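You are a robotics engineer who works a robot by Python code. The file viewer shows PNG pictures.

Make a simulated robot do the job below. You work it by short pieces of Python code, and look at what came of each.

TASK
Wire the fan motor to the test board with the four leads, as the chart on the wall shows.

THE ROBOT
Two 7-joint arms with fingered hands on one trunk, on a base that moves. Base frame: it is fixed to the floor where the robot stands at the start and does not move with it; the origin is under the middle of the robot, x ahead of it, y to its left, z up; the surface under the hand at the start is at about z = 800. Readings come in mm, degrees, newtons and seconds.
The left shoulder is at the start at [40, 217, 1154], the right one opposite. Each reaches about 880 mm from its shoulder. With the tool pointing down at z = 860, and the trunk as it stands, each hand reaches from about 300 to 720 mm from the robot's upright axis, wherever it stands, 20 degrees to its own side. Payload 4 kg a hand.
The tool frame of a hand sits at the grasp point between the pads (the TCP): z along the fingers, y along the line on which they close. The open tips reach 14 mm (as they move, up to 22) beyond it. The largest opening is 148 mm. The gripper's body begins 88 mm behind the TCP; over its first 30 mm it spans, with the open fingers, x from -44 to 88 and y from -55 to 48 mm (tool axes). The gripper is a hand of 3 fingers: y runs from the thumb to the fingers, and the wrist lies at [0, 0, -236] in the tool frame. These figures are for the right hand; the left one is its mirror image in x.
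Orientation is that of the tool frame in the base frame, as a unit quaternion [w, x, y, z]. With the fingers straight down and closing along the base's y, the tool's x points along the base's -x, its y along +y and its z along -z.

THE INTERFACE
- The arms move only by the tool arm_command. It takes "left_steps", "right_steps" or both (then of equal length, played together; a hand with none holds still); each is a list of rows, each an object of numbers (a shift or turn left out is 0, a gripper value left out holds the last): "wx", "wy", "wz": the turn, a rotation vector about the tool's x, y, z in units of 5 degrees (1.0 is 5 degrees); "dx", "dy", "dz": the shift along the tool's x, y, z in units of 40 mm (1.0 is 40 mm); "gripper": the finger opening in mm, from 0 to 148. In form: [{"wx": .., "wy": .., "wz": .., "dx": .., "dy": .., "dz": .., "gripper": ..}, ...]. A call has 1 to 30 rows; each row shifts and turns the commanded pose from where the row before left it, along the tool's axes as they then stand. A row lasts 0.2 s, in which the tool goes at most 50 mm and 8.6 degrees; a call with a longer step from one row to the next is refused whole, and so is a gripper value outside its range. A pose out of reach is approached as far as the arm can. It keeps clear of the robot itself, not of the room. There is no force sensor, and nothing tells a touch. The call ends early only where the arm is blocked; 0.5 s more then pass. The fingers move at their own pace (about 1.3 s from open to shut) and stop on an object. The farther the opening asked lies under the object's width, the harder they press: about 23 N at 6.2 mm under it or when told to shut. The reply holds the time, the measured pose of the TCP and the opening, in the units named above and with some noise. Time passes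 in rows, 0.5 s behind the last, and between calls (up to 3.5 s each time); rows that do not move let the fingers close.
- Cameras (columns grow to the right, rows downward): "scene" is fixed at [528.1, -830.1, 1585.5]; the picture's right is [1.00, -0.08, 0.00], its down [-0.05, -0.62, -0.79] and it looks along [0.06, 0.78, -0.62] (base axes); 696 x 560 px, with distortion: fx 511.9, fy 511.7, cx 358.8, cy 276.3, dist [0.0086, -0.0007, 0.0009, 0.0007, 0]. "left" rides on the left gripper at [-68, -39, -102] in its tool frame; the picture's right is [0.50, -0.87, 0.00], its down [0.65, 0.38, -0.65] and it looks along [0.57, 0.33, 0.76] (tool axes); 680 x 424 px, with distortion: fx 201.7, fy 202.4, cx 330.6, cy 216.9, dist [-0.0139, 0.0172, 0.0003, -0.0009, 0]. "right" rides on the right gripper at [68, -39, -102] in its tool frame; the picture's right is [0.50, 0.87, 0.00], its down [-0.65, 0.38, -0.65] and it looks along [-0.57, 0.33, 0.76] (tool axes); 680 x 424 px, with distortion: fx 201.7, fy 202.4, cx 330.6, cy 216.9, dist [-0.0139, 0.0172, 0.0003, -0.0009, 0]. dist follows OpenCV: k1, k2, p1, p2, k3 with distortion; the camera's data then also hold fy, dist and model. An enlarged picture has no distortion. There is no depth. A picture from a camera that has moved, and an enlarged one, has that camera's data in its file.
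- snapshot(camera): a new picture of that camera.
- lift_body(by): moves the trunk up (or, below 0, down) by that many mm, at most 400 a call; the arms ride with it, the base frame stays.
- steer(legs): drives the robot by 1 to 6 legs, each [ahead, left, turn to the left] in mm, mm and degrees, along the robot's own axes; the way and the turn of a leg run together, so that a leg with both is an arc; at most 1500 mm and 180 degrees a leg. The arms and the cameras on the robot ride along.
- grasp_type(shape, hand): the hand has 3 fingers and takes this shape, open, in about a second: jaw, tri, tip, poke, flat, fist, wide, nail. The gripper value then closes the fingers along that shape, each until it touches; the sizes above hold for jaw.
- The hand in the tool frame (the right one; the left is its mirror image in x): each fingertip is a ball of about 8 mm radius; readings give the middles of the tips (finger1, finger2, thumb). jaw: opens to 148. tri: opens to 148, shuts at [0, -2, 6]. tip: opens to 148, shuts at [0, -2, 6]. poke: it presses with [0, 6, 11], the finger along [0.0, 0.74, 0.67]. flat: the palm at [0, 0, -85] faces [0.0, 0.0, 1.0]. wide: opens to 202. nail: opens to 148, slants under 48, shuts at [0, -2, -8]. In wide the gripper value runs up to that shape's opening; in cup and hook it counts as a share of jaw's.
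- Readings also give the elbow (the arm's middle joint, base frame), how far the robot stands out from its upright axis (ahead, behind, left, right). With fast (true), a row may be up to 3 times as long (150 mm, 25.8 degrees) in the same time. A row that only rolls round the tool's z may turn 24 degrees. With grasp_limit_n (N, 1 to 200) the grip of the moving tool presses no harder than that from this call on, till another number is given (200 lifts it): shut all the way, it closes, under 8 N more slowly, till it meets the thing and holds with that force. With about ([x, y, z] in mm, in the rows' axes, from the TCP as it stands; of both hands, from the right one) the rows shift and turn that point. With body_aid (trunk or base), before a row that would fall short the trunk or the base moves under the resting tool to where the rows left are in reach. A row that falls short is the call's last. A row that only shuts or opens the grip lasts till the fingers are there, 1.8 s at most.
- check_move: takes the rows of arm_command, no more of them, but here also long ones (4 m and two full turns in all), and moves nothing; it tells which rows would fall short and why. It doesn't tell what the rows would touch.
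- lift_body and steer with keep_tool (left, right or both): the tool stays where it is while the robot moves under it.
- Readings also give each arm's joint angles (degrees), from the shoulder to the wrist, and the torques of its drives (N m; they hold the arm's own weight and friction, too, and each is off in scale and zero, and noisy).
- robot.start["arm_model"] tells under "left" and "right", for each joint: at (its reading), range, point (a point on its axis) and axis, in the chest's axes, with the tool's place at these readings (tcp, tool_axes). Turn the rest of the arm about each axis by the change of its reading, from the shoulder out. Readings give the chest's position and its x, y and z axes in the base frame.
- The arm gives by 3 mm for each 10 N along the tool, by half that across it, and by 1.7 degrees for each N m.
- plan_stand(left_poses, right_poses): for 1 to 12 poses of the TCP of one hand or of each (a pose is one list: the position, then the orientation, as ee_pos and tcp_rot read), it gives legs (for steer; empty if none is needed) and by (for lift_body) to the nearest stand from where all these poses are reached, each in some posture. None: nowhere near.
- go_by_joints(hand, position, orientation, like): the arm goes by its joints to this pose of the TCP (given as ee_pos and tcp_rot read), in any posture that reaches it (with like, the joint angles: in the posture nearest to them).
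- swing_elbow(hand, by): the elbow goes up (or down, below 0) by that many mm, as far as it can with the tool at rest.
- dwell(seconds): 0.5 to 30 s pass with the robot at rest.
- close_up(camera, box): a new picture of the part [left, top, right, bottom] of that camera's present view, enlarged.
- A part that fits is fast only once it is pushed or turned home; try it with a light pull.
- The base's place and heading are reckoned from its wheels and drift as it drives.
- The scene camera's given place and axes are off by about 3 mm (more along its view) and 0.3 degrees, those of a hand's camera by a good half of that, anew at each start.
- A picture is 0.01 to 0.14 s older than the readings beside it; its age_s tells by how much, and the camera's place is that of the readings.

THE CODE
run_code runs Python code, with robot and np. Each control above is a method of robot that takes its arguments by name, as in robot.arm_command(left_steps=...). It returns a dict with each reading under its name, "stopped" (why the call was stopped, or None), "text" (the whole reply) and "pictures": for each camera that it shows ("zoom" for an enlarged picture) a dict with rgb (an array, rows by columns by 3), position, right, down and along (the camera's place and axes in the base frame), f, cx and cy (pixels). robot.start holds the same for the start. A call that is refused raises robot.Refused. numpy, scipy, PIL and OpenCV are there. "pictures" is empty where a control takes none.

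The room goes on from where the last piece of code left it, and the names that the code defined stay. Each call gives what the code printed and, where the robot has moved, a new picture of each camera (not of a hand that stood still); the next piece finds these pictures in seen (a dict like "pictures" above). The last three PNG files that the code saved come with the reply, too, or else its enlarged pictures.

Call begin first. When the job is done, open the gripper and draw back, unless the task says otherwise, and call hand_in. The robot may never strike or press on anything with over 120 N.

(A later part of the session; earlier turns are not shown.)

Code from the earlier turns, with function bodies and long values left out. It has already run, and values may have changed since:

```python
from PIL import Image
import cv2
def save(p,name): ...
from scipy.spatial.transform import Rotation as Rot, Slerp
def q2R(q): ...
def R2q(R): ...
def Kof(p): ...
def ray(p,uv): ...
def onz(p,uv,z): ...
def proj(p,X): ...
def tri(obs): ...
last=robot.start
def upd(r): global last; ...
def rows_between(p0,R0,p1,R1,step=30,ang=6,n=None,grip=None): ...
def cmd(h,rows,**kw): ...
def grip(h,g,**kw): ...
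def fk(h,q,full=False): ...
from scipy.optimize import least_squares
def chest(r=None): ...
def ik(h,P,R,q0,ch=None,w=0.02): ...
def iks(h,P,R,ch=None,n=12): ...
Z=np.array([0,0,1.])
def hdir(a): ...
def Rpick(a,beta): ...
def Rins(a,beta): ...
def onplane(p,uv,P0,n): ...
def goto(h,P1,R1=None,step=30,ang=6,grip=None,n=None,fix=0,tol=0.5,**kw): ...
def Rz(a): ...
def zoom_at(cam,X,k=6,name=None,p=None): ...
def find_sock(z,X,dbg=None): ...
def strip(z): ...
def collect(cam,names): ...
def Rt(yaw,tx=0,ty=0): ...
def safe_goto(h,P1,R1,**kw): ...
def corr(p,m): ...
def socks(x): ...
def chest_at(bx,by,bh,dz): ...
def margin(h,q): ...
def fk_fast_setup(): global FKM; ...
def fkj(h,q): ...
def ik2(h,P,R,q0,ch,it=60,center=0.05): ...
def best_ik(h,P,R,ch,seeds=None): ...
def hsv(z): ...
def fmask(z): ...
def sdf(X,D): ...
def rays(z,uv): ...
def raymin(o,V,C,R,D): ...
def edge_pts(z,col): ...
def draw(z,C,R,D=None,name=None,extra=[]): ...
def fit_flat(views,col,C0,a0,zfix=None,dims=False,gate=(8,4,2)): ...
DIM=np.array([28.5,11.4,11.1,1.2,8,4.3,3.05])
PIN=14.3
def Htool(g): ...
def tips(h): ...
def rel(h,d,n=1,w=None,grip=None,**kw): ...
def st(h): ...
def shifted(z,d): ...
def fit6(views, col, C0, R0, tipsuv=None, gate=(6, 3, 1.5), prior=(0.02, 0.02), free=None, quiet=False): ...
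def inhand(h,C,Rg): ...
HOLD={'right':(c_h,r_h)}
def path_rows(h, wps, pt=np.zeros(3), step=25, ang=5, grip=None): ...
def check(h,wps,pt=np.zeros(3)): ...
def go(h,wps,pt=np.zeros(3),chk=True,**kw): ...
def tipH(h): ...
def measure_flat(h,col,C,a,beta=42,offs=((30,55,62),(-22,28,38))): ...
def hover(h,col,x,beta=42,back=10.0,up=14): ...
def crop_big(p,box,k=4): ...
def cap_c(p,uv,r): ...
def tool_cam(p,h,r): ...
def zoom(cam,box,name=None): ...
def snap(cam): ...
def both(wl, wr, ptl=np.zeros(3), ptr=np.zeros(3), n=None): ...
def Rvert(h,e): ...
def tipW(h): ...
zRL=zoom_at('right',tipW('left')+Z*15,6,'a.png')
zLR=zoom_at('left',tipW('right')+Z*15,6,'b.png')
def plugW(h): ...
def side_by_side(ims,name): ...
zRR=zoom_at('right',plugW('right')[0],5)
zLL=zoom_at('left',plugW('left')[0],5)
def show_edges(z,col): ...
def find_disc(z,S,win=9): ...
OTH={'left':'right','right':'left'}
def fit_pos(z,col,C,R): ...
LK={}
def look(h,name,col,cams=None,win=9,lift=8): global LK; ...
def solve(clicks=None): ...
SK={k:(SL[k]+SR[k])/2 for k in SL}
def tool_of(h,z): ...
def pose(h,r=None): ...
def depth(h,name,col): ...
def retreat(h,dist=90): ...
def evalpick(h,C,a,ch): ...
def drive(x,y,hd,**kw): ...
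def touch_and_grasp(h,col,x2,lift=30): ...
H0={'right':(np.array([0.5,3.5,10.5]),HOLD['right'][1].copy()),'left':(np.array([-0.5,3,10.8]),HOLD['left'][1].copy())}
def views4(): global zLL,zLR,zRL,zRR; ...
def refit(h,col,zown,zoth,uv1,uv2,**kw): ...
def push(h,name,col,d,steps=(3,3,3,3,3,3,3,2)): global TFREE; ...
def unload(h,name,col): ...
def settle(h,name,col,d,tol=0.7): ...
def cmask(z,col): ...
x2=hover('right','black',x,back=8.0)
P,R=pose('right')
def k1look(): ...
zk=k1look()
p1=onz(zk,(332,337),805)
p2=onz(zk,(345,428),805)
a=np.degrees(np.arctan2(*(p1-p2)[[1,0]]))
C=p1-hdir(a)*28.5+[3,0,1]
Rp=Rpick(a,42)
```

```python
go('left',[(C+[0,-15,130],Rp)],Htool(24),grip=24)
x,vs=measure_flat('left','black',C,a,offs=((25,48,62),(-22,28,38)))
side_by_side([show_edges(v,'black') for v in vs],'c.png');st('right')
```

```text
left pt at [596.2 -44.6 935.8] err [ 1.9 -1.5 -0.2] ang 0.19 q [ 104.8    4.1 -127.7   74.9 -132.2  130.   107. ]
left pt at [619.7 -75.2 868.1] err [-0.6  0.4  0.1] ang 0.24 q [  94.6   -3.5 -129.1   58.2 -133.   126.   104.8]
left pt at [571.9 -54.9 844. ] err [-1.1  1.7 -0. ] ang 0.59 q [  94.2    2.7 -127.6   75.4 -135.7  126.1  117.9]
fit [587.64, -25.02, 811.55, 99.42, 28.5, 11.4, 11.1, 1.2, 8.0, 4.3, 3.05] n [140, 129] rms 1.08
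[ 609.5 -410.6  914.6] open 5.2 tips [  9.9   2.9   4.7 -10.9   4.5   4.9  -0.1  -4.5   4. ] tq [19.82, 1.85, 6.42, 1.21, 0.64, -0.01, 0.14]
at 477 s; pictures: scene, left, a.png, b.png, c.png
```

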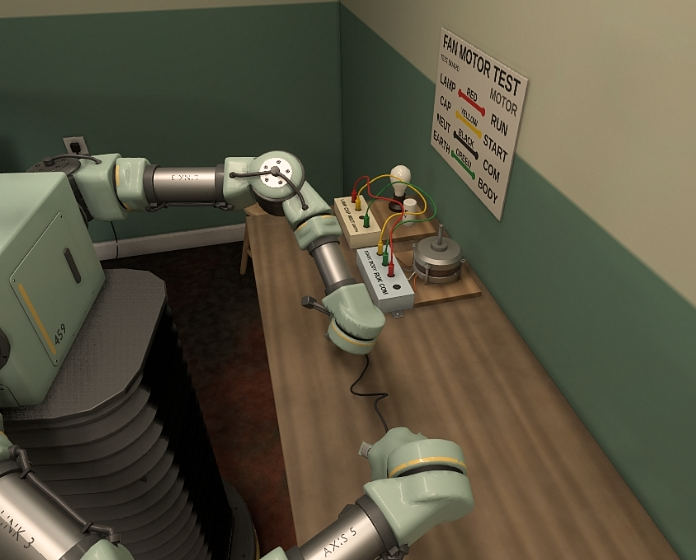

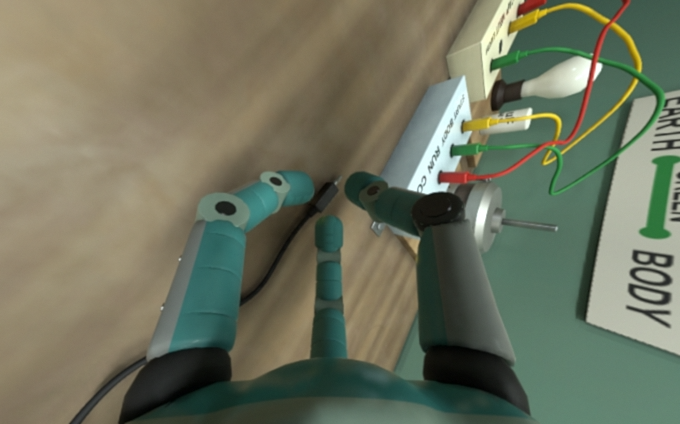

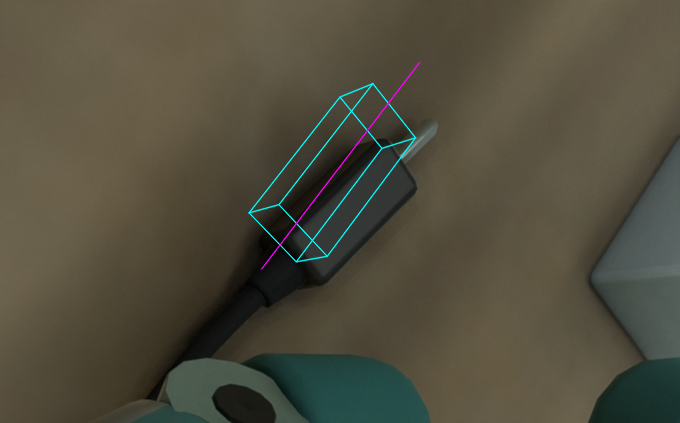

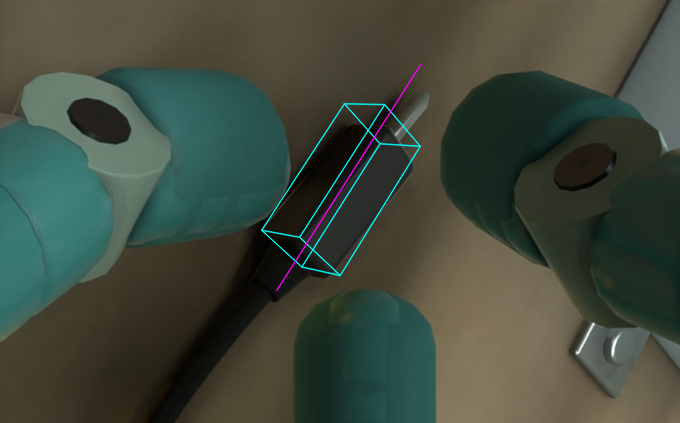

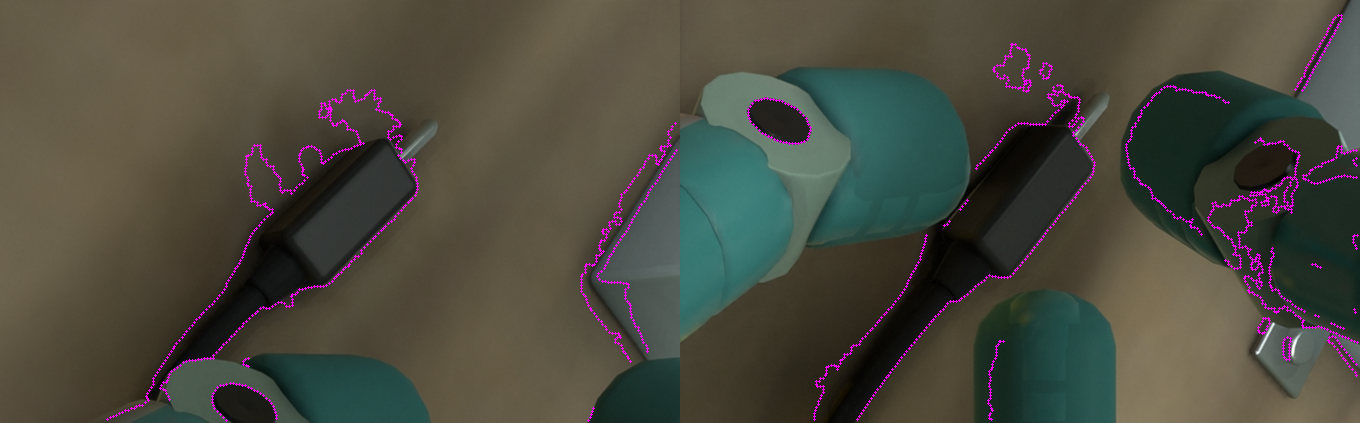

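```python
def flat_from(z,tip,cone,zz=806):
    p1=onz(z,tip,zz);p2=onz(z,cone,zz);a=np.degrees(np.arctan2(*(p1-p2)[[1,0]]))
    C=(p1+p2)/2-hdir(a)*((DIM[0]/2+PIN-1.5)-(DIM[0]/2+DIM[4]))/2
    print(C,'a %.1f len %.1f'%(a,np.linalg.norm(p1-p2)));return np.r_[C,a]
xa=flat_from(vs[0],(431,127),(259,294));xb=flat_from(vs[1],(423,100),(265,291))
x=(xa+xb)/2;C=x[:3];a=x[3];Rp=Rpick(a,42);G=C-hdir(a)*8
go('left',[(G+Z*30,Rp),(G+Z*14,Rp)],Htool(24),step=10)
upd(robot.dwell(seconds=0.5))
zk=zoom_at('left',C,5)
side_by_side([np.clip(zk['rgb']*1.8,0,255).astype(np.uint8),draw(zk,C,Rz(a),extra=list(tips('left')))],'a.png')
```

```text
[594.9 -25.2 806. ] a 91.6 len 49.8
[592.6 -23.9 806. ] a 91.4 len 50.2
left pt at [595.9 -33.7 819.6] err [ 2.  -1.2 -0.4] ang 0.22 q [  90.8    3.3 -128.6   67.7 -136.3  121.9  114.2]
at 479 s; pictures: scene, left, a.png
```

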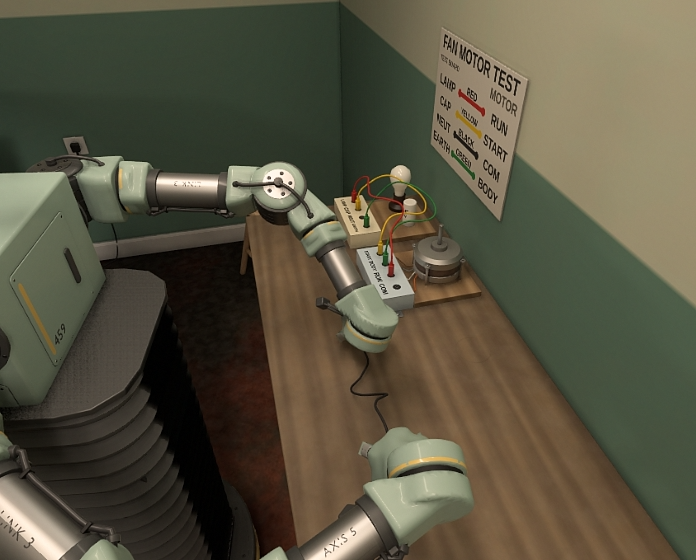

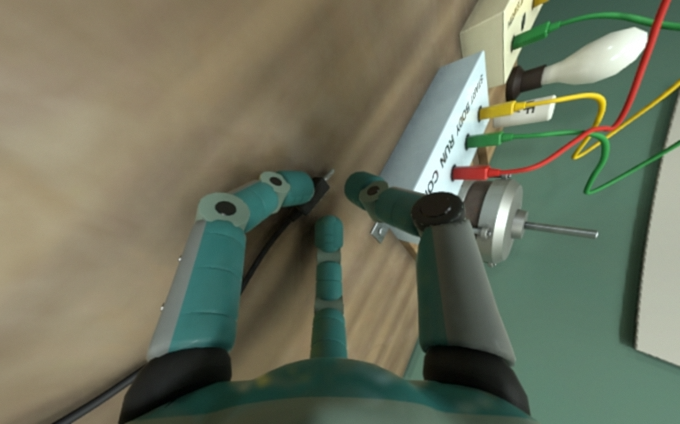

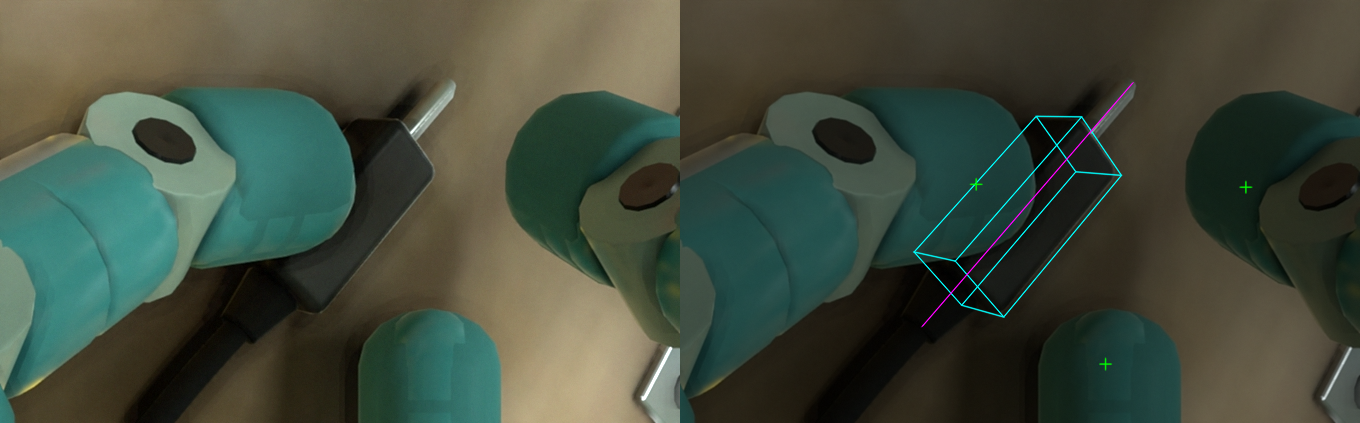

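```python
x2=flat_from(zk,(448,89),(238,329));C=x2[:3]
mid=tips('left')[:2].mean(0);d=C-hdir(x2[3])*8-mid;d[2]=0;print(d)
rel('left',d*0.85)
zL=touch_and_grasp('left','black',x2)
side_by_side([np.clip(np.array(Image.open('b.png'))*1.8,0,255).astype(np.uint8)],'b.png')
```

```text
[593.7 -24.8 806. ] a 91.1 len 50.0
[-2.  1.  0.]
[594.1 -32.3 823.7] open 23.3 tips [-17.1   8.7   5.6  17.2  10.4   5.8   0.2 -19.7   6.2] tq [20.95, -1.16, 4.76, -1.07, -0.32, 0.46, -0.13]
[594.5 -30.  820.8] open 23.0 tips [-17.1   8.7   5.6  17.2  10.4   5.8   0.2 -19.7   6.2] tq [20.69, -1.21, 4.42, -1.28, -0.27, 0.35, -0.15]
[595.1 -31.2 818.7] open 23.0 tips [-17.    8.9   6.3  17.8   8.9   6.1   0.2 -19.7   6.2] tq [19.79, -1.44, 4.66, -1.3, -0.11, 0.11, -0.16]
[595.6 -32.7 818. ] open 23.0 tips [-18.    7.7   4.6  16.9   6.9   5.    0.2 -19.7   6.2] tq [17.92, -0.47, 4.49, -0.68, 0.29, -0.05, -0.12]
[595.4 -32.4 818.5] open 22.7 tips [-16.8   8.    5.3  16.9   7.7   5.9   0.2 -19.7   6.2] tq [15.91, -1.32, 4.61, -0.83, 0.4, -0.51, -0.16]
pressed 9.0 F 11.0 tips [[578.3, -33.4, 808.8], [611.9, -32.0, 808.6]]
[595.6 -31.9 817. ] open 7.0 tips [-11.3   3.1   4.8  11.    3.2   4.9  -0.4  -5.8   4.1] tq [17.82, -1.57, 4.65, -0.86, 0.25, 0.07, -0.2]
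[595.9 -32.3 843.6] open 6.1 tips [-11.2   3.6   5.5  11.    3.8   3.9   0.   -3.7   2.5] tq [21.24, -0.81, 4.74, -1.5, -0.26, 0.46, -0.19]
at 488 s; pictures: scene, left, b.png
```

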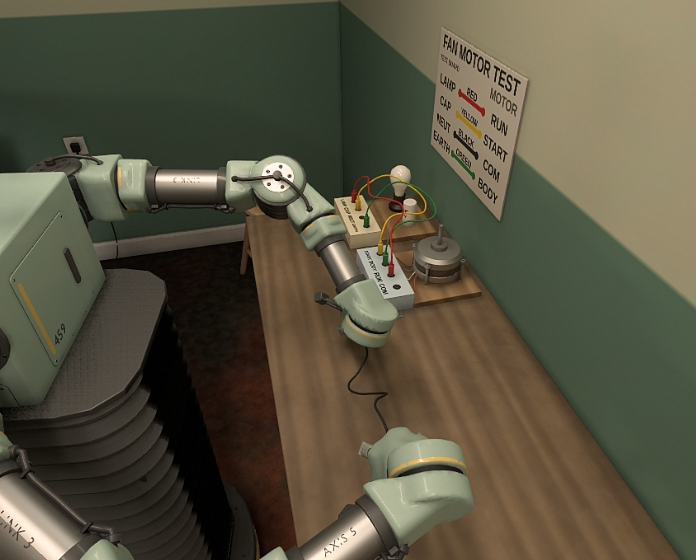

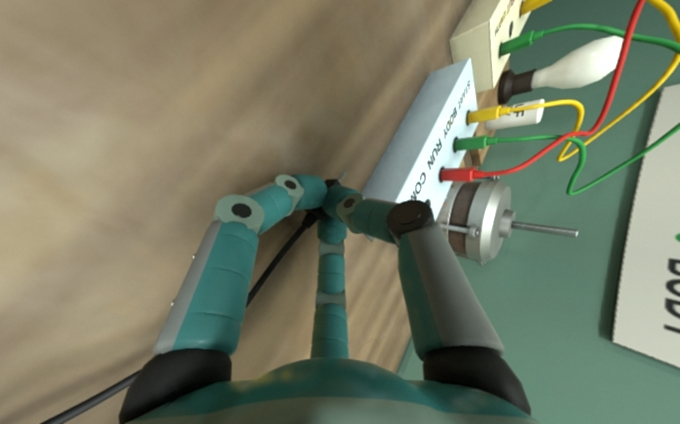

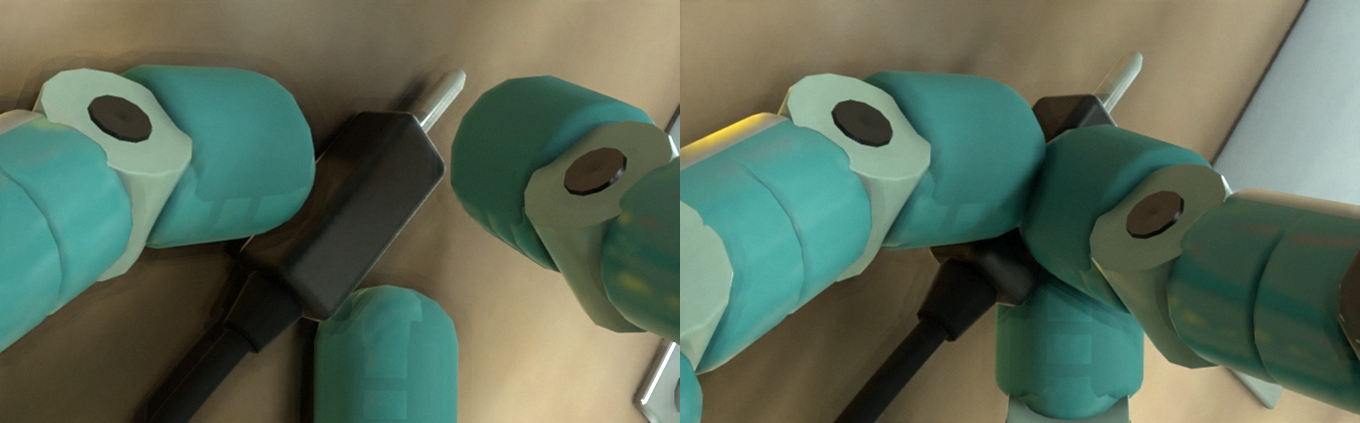

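```python
HOLD['left']=H0['left']
P,R=pose('left')
go('left',[([590,-25,880],R),([565,-45,915],Rins(-85,38.5))],tipH('left'));st('left')
both(([530,-55,970],Rins(-75,38.5)),([550,-400,970],Rins(80,38.5)),tipH('left'),tipH('right'))
for hd in (0,10,20):
  for by in (-50,0,50,100,150):
    ch=chest_at(15-by*0.175,by,hd,0);s='hd %d by %d '%(hd,by)
    for h,S,es,seed in [('right',[690,62,880],(55,70,85),[71,37,-64,65,-110,78,120]),('left',[638,366,880],(10,0,-10,-20,-30),[75,30,-72,66,-110,72,140])]:
        for e in es:
            q,err,pts=ik2(h,np.array(S,float),Rins(e,36),seed,ch);s+=' %s%d:%s'%(h[0],e,'%d'%margin(h,q).min() if err<2 else '-')
    print(s)
```

```text
left pt at [565.5 -44.6 914.9] err [ 0.5  0.4 -0.1] ang 0.39 q [ 73.8  54.9 -69.3  96.2 -94.7  83.9 107.6]
[565.1 -34.  950.1] open 5.8 tips [-11.2   3.6   5.5  11.    3.8   3.9   0.5  -4.6   3.4] tq [15.96, 1.9, 7.61, 1.68, 0.42, -0.06, -0.12]
left [530.8 -55.  969.1] err [ 0.8  0.  -0.9] [ 77.1  60.2 -65.5 112.1 -99.2  82.  131.8]
right [ 550.5 -399.1  969.5] err [ 0.5  0.9 -0.5] [  71.2   51.7  -55.4  103.3 -105.4   94.   119.8]
hd 0 by -50  r55:16 r70:22 r85:- l10:- l0:2 l-10:10 l-20:12 l-30:28
hd 0 by 0  r55:20 r70:28 r85:15 l10:- l0:- l-10:6 l-20:11 l-30:19
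hd 0 by 50  r55:24 r70:33 r85:16 l10:- l0:- l-10:- l-20:11 l-30:14
hd 0 by 100  r55:29 r70:37 r85:8 l10:- l0:- l-10:- l-20:6 l-30:13
hd 0 by 150  r55:36 r70:40 r85:- l10:- l0:- l-10:- l-20:2 l-30:11
hd 10 by -50  r55:12 r70:31 r85:35 l10:- l0:2 l-10:11 l-20:17 l-30:34
hd 10 by 0  r55:15 r70:35 r85:41 l10:- l0:- l-10:7 l-20:13 l-30:25
hd 10 by 50  r55:18 r70:41 r85:46 l10:- l0:- l-10:3 l-20:11 l-30:18
hd 10 by 100  r55:22 r70:48 r85:47 l10:- l0:- l-10:- l-20:8 l-30:15
hd 10 by 150  r55:28 r70:55 r85:42 l10:- l0:- l-10:- l-20:5 l-30:13
hd 20 by -50  r55:10 r70:24 r85:49 l10:- l0:4 l-10:12 l-20:23 l-30:43
hd 20 by 0  r55:13 r70:28 r85:54 l10:- l0:- l-10:9 l-20:17 l-30:33
hd 20 by 50  r55:15 r70:33 r85:57 l10:- l0:- l-10:5 l-20:13 l-30:25
hd 20 by 100  r55:18 r70:40 r85:60 l10:- l0:- l-10:2 l-20:10 l-30:19
hd 20 by 150  r55:22 r70:48 r85:59 l10:- l0:- l-10:- l-20:7 l-30:15
at 495 s; pictures: scene, right, left
```

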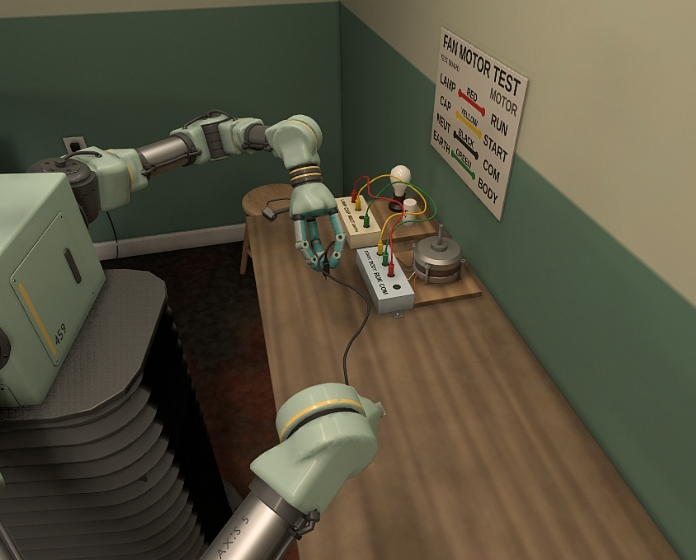

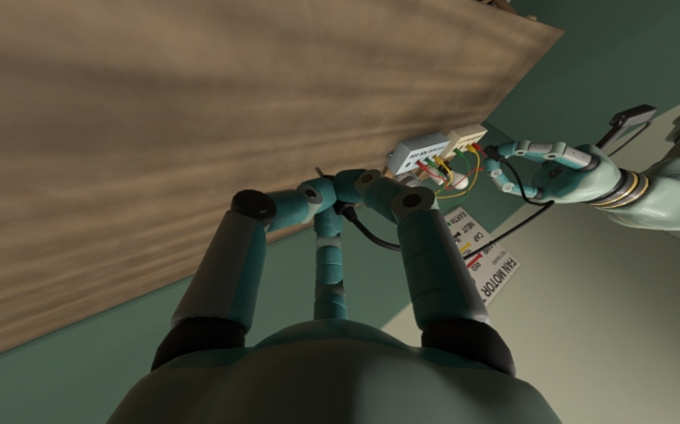

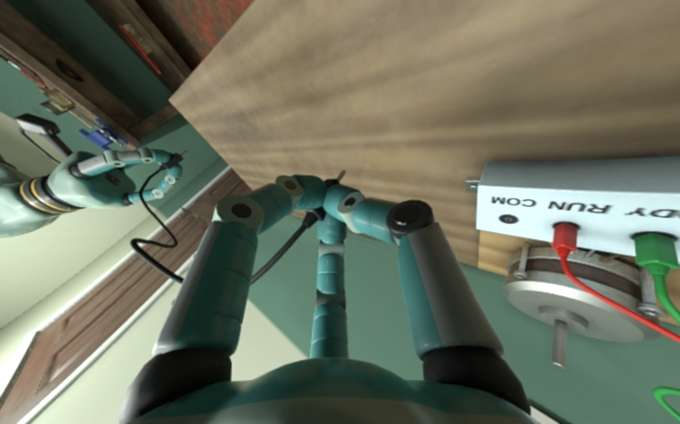

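```python
drive(20,0,10)
both(([560,370,935],Rvert('left',-25)),([630,40,935],Rvert('right',70)),tipH('left'),tipH('right'))
def br(im,g=0.6): return (255*(im/255.)**g).astype(np.uint8)
views4();st('left');st('right')
side_by_side([br(zRR['rgb']),br(zLR['rgb'])],'a.png');side_by_side([br(zLL['rgb']),br(zRL['rgb'])],'b.png')
```

```text
base [24.7, 2.4, 10.0] [28.4, 5.7, 1156.3]
left [560.5 372.4 935.6] err [0.5 2.4 0.6] [  75.    59.2  -67.1  104.3 -123.2   78.1  166.7]
right [630.5  41.7 935.9] err [0.5 1.7 0.9] [  74.2   32.7  -62.3   94.4 -128.2   89.6  149.8]
[552.2 375.5 971.2] open 5.8 tips [-11.2   3.6   5.5  11.    3.8   3.9   0.5  -4.6   3.4] tq [15.31, 2.08, 7.55, 1.19, -0.08, -0.24, -0.1]
[627.5  32.3 971.2] open 5.1 tips [  9.9   2.9   4.7 -10.9   4.5   4.9  -0.1  -4.5   4. ] tq [19.89, -0.22, 7.48, 0.87, 0.15, -0.37, 0.08]
at 500 s; pictures: scene, right, left, a.png, b.png
```

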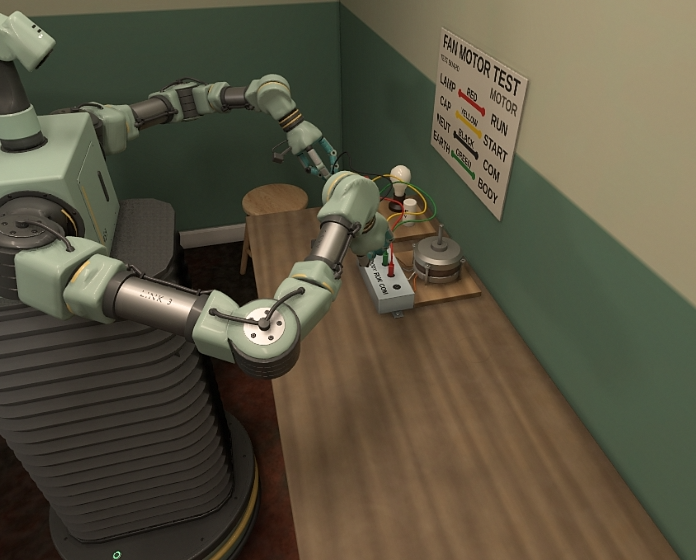

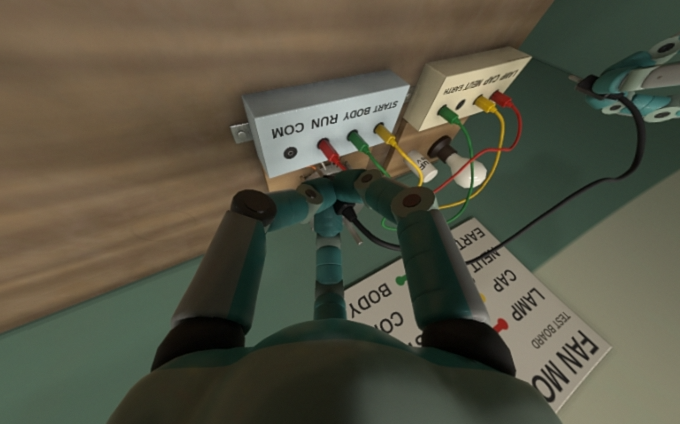

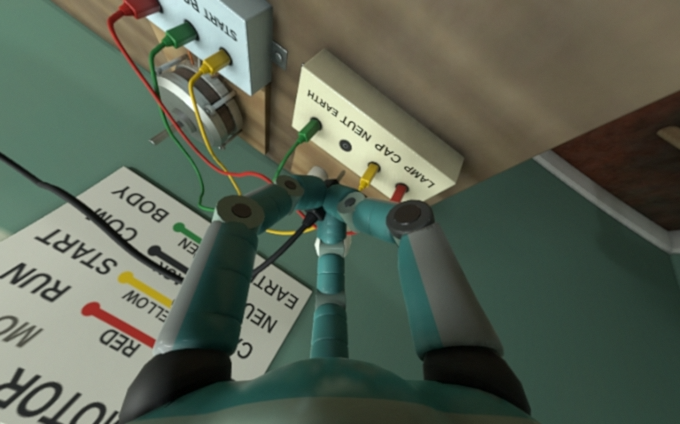

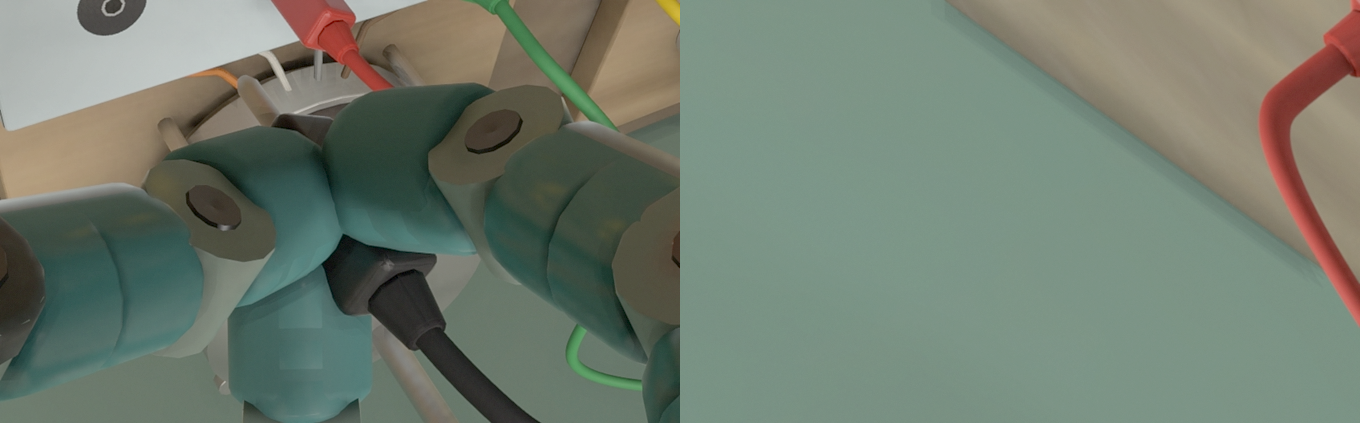

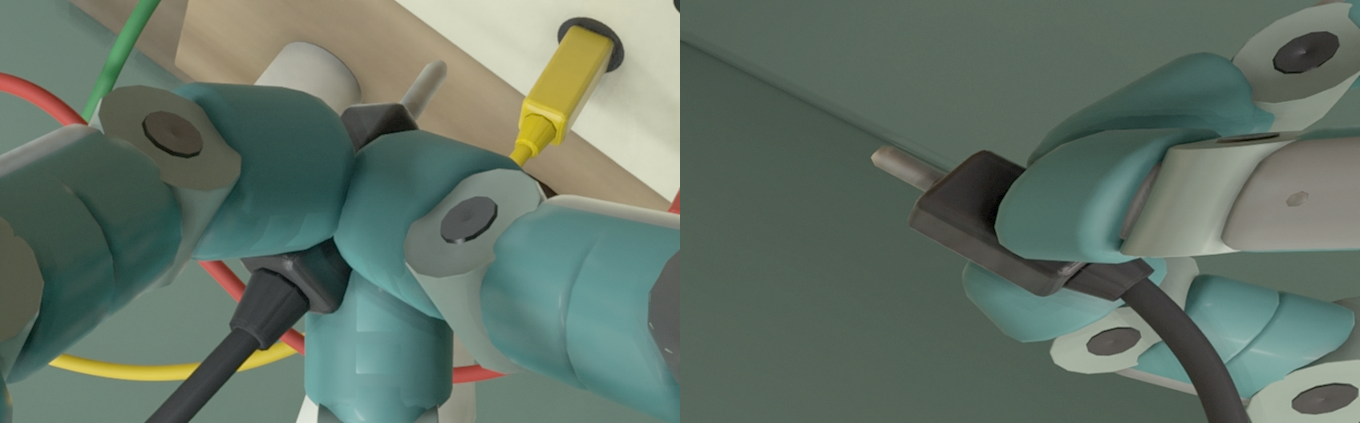

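```python
def refit_kp(h,views,kps):
    P,R=tool_of(h,views[0]);c,r=HOLD[h];C0,R0=P+R@c,R@r
    def un(x): return C0+x[:3],R0@Rot.from_rotvec(np.radians([0,x[3],x[4]])).as_matrix()
    def f(x):
        C,Rg=un(x);res=[]
        for i,(z,kp) in enumerate(zip(views,kps)):
            for uv,s in zip(kp,(DIM[0]/2+PIN-1.5,-DIM[0]/2-DIM[4])):
                o,v=ray(z,uv);d=C+Rg[:,0]*s-o-(x[5:8] if i else 0);res+=list(d-v*(d@v))
        return np.r_[res,x[:3]*0.12,x[3:5]*0.06,x[5:8]*0.02]
    s=least_squares(f,np.zeros(8));Cg,Rg=un(s.x)
    HOLD[h]=(R.T@(Cg-P),R.T@Rg);print(h,s.x,HOLD[h][0],np.round(HOLD[h][1][:,0],3).tolist(),'tip',tipH(h),'world axis',np.round(Rg[:,0],3).tolist(),'res',np.abs(s.fun).max().round(2))
    return [br(draw(z if i==0 else shifted(z,s.x[5:8]),Cg,Rg)) for i,z in enumerate(views)]
side_by_side(refit_kp('left',[zLL,zRL],[[(436,70),(251,336)],[(202,158),(454,288)]]),'b.png')
SOFF={}
both((SK['NEUT']+Z*40+[-35,5,0],Rvert('left',-25)),([630,70,925],Rvert('right',70)),tipH('left'),tipH('right'))
go('left',[(SK['NEUT']+Z*18+[-3,0,0],Rvert('left',-25))],tipH('left'),step=10)
upd(robot.dwell(seconds=0.5))
d=look('left','NEUT','black',win=14);st('left')
```

```text
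left [ 0.2 -0.3 -0.5 -0.7  0.7 -2.   8.3 -1.7] [-0.7  2.9 11.4] [-0.027, -0.591, 0.807] tip [ -1.4 -13.9  34.4] world axis [-0.015, -0.01, -1.0] res 0.17
left [604.9 370.1 884.4] err [ 1.2 -0.9  0.2] [  70.3   53.   -67.8   94.9 -125.6   71.7  164.5]
right [629.7  70.3 925.5] err [-0.3  0.3  0.5] [  73.8   28.7  -63.2   92.1 -130.    88.6  151. ]
left pt at [634.  364.8 860. ] err [-1.7 -1.2 -2.2] ang 0.22 q [  70.2   48.2  -69.6   86.8 -124.4   68.3  162.1]
left socket [637.4 366.1 844.2] r 8.97 n 90 tip px [320.8 234.4]
right socket [638.6 368.5 844.2] r 9.07 n 90 tip px [379.8 215.8]
tip - socket [-3.49, -1.35, 15.89] miss [0.0, 0.0] own only [-3.5, -1.3, 15.9]
[626.5 370.  897.5] open 5.8 tips [-11.2   3.6   5.5  11.    3.8   3.9   0.5  -4.6   3.4] tq [17.86, 2.86, 7.19, 2.02, -0.04, -0.22, -0.09]
at 504 s; pictures: scene, right, left, b.png, a.png
```

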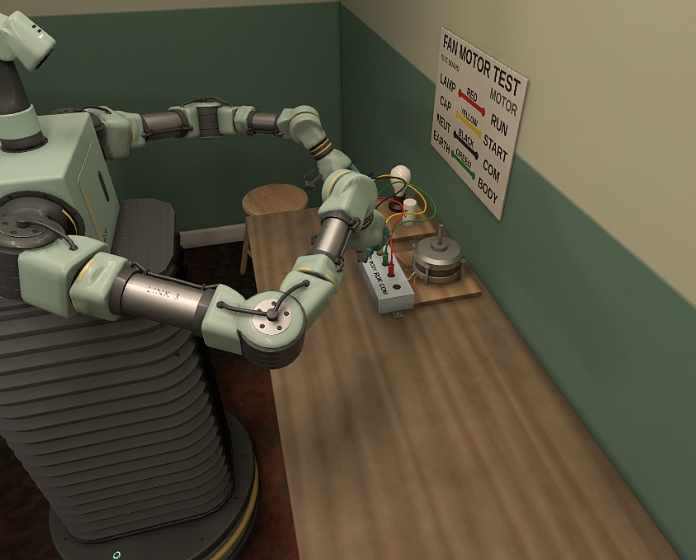

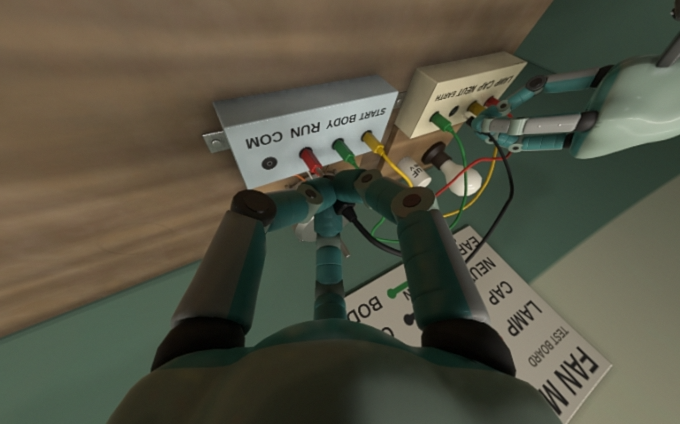

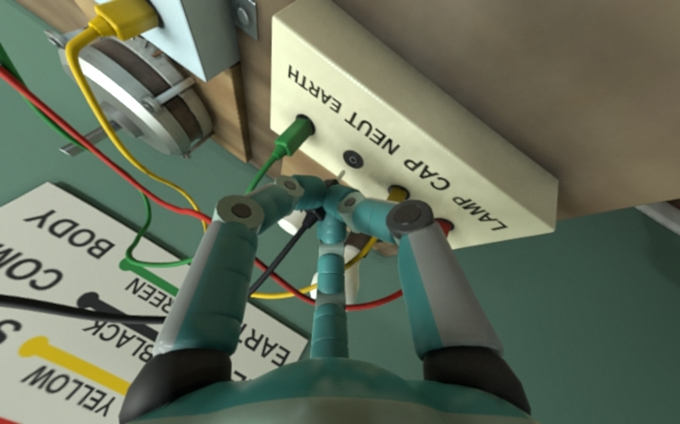

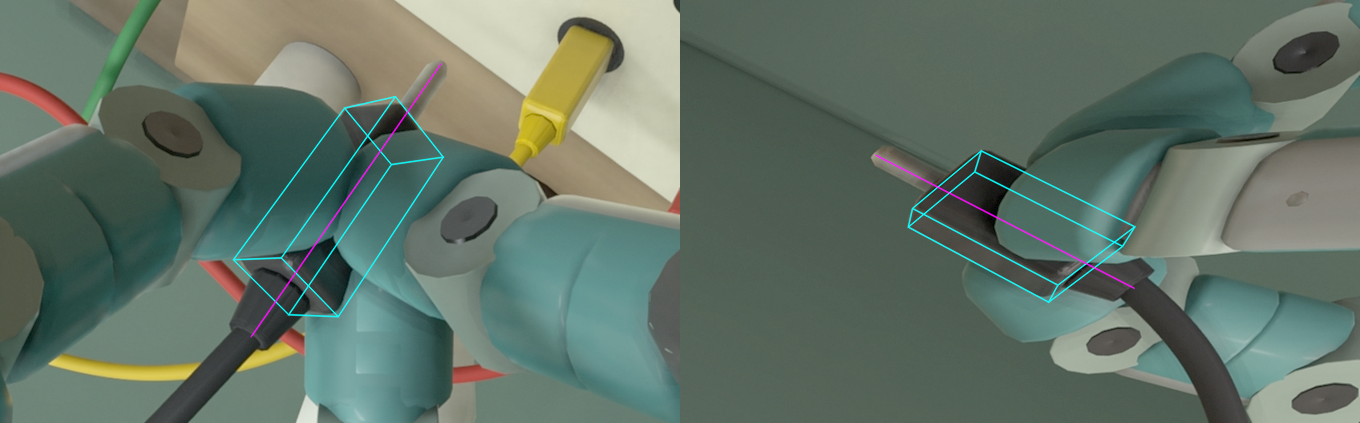

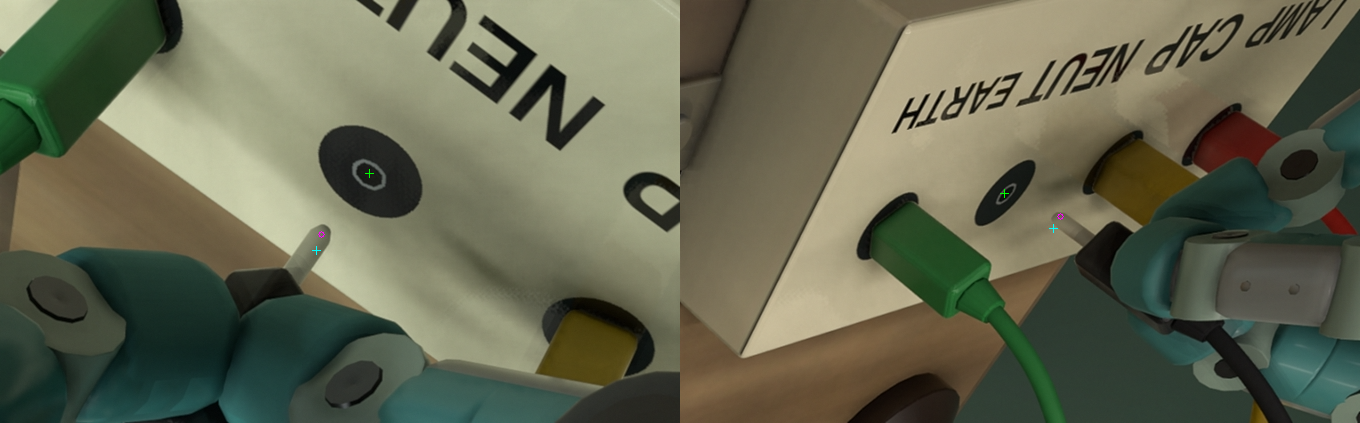

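```python
d=solve([None,(379,219)])
rel('left',[-d[0],-d[1],4-d[2]],n=4);upd(robot.dwell(seconds=0.5));st('left')
d=look('left','NEUT','black',win=5)
def bigcrop(name='b.png',k=3):
    ims=[]
    for w in LK['v'][:2]:
        u,v=np.round(w['uv']).astype(int);x0=int(np.clip(u-110,0,460));y0=int(np.clip(v-70,0,283))
        ims.append(cv2.resize(br(w['z']['rgb'][y0:y0+140,x0:x0+220],0.7),None,fx=k,fy=k,interpolation=cv2.INTER_CUBIC));w['crop']=(x0,y0,k)
    side_by_side(ims,name)
def uncrop(i,u,v):
    x0,y0,k=LK['v'][i]['crop'];return (x0+(u-660*i+.5)/k-.5,y0+(v+.5)/k-.5)
bigcrop()
```

```text
tip - socket [-2.98, -1.23, 15.92] miss [0.34, 0.35] own only [-3.5, -1.3, 15.9]
[630.4 371.5 885.8] open 5.2 tips [-11.4   3.2   5.1  10.7   2.9   5.6   0.3  -3.    2.9] tq [18.13, 2.46, 7.45, 2.17, 0.01, -0.27, -0.1]
left socket [637.8 366.8 844.2] r 8.94 n 85 tip px [355.7 204.5]
right socket [638.4 368.5 844.2] r 9.07 n 87 tip px [341.4 205.1]
tip - socket [0.03, 0.52, 4.45] miss [0.0, 0.0] own only [-0.0, 0.5, 4.5]
at 506 s; pictures: scene, left, a.png, b.png
```

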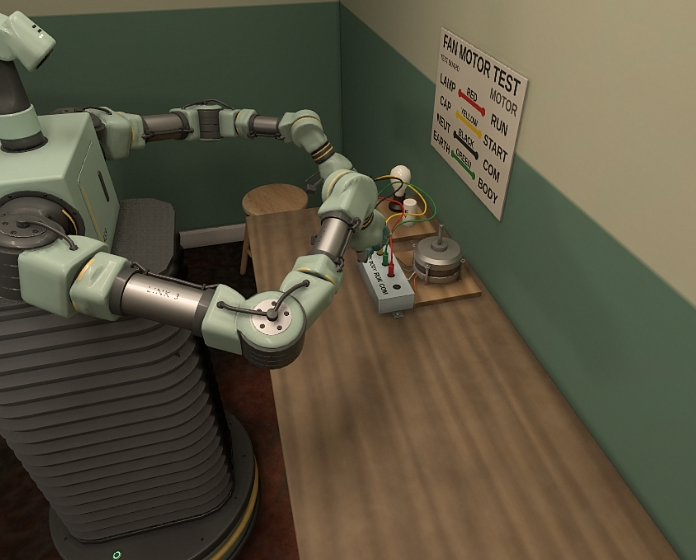

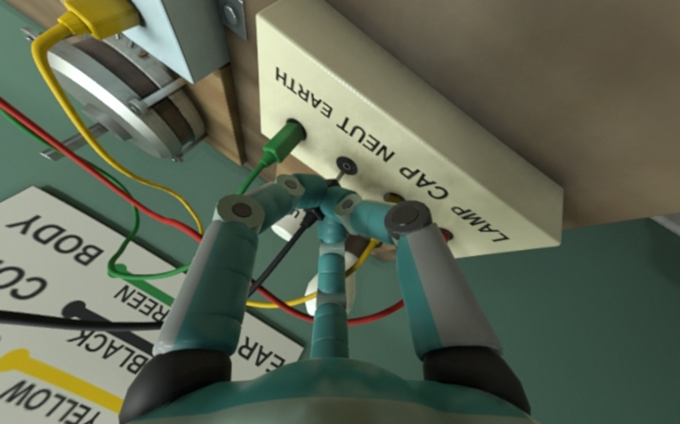

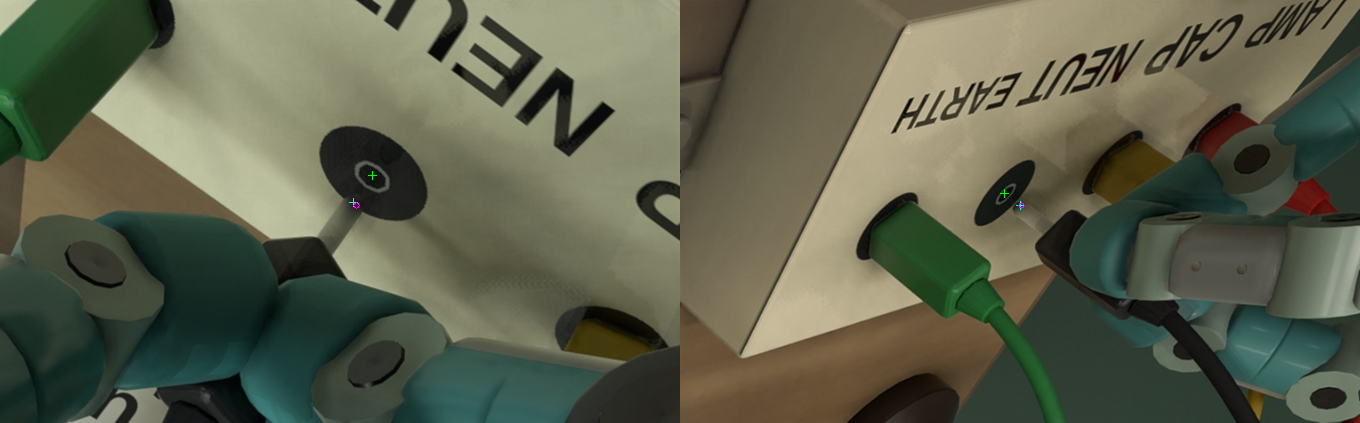

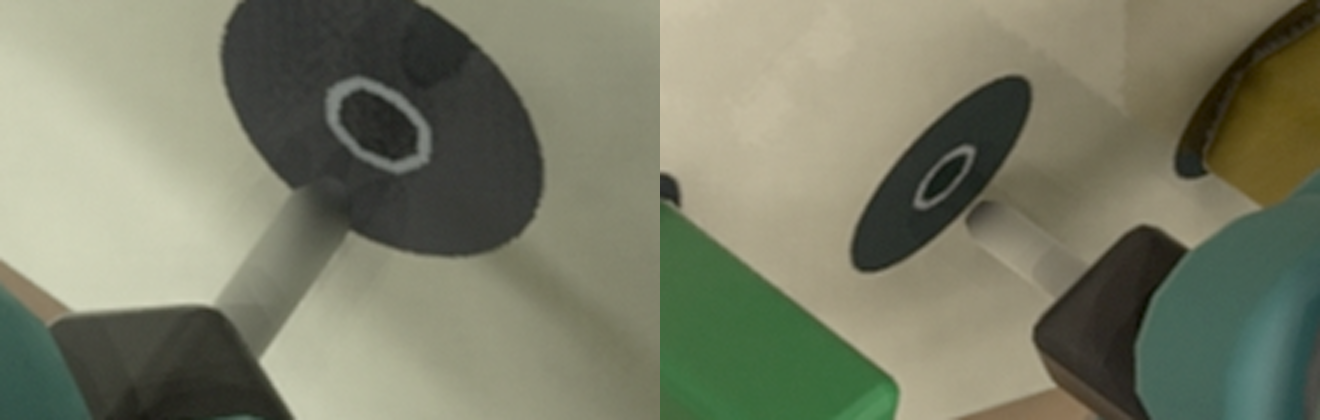

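```python
d=solve([uncrop(0,325,208),uncrop(1,987,220)])
TFREE=last['left_joint torques'][0]
rel('left',[-d[0]*0.8,-d[1]*0.8,-(d[2]-2)],n=1)
rel('left',[0,0,-5],n=3);st('left')
for i in range(2):
    rel('left',[0,0,-3],n=2);st('left')
zo=zoom_at('right',SK['NEUT']+Z*12,6);side_by_side([br(zoom_at('left',SK['NEUT']+Z*15,5)['rgb'],.7),br(zo['rgb'],.7)],'a.png')
```

```text
tip - socket [0.63, 0.39, 4.41] miss [0.21, 0.22] own only [-0.0, 0.5, 4.5]
[627.2 371.1 878.7] open 5.2 tips [-11.4   3.2   5.1  10.7   2.9   5.6   0.3  -3.    2.9] tq [16.7, 2.67, 7.22, 2.3, 0.11, -0.15, -0.08]
[627.5 370.4 877.6] open 5.3 tips [-11.4   3.2   5.1   9.3   2.2   4.9   0.3  -3.    2.9] tq [15.76, 1.46, 6.62, 1.53, 0.17, 0.01, -0.11]
[628.4 370.8 876.5] open 5.4 tips [-11.7   4.    4.9  11.1   3.    5.1  -0.3  -1.9   2.8] tq [14.62, 1.93, 5.96, 1.07, 0.12, 0.04, -0.12]
at 509 s; pictures: scene, left, a.png
```

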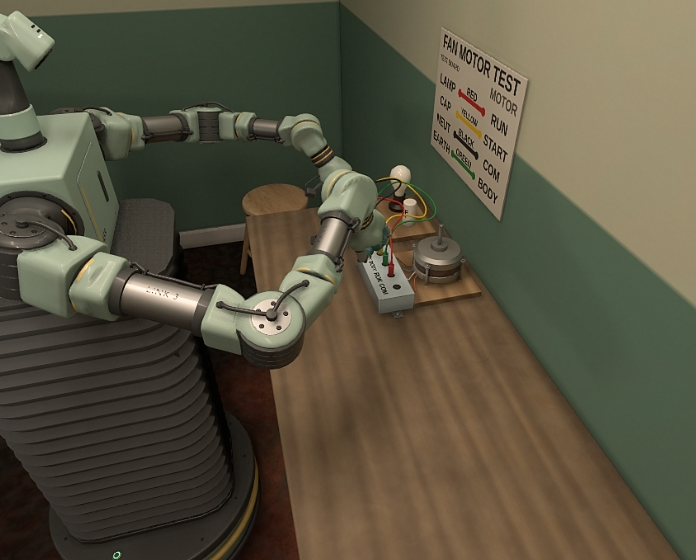

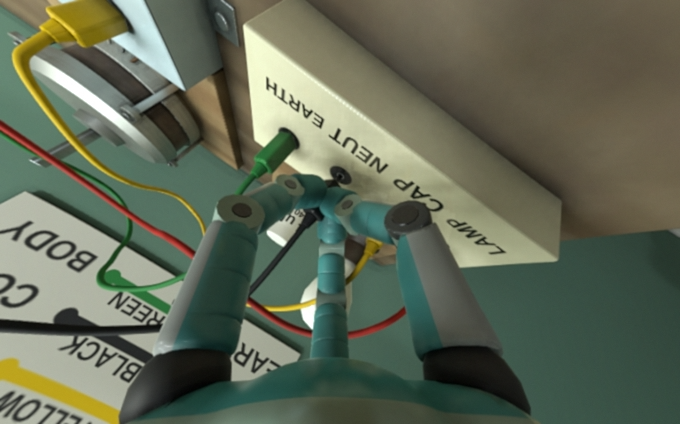

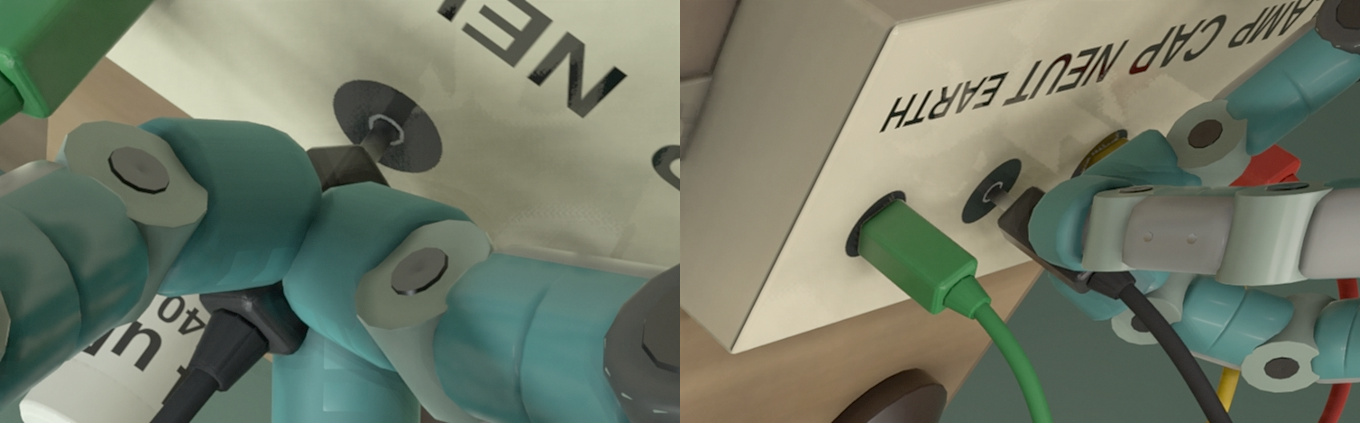

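```python
def pair(h,name): return np.concatenate([br(zoom_at(h,SK[name]+Z*15,5)['rgb'][:423],.7),br(zoom_at(OTH[h],SK[name]+Z*12,6)['rgb'][:423],.7)],1)
for nm in ('a.png','b.png'):
    rel('left',[0,0,-3],n=2);st('left');Image.fromarray(pair('left','NEUT')).save(nm)
```

```text
[629.8 371.4 872.9] open 5.4 tips [-11.7   4.    4.9  10.2   2.6   5.   -0.3  -1.9   2.8] tq [14.64, 2.06, 5.72, 1.56, 0.0, 0.14, -0.12]
[627.9 371.5 872.4] open 5.4 tips [-11.7   4.    4.9  10.2   3.8   4.9  -0.3  -1.9   2.8] tq [12.99, 2.69, 4.87, 1.51, -0.01, 0.36, -0.12]
at 510 s; pictures: scene, left, a.png, b.png
```

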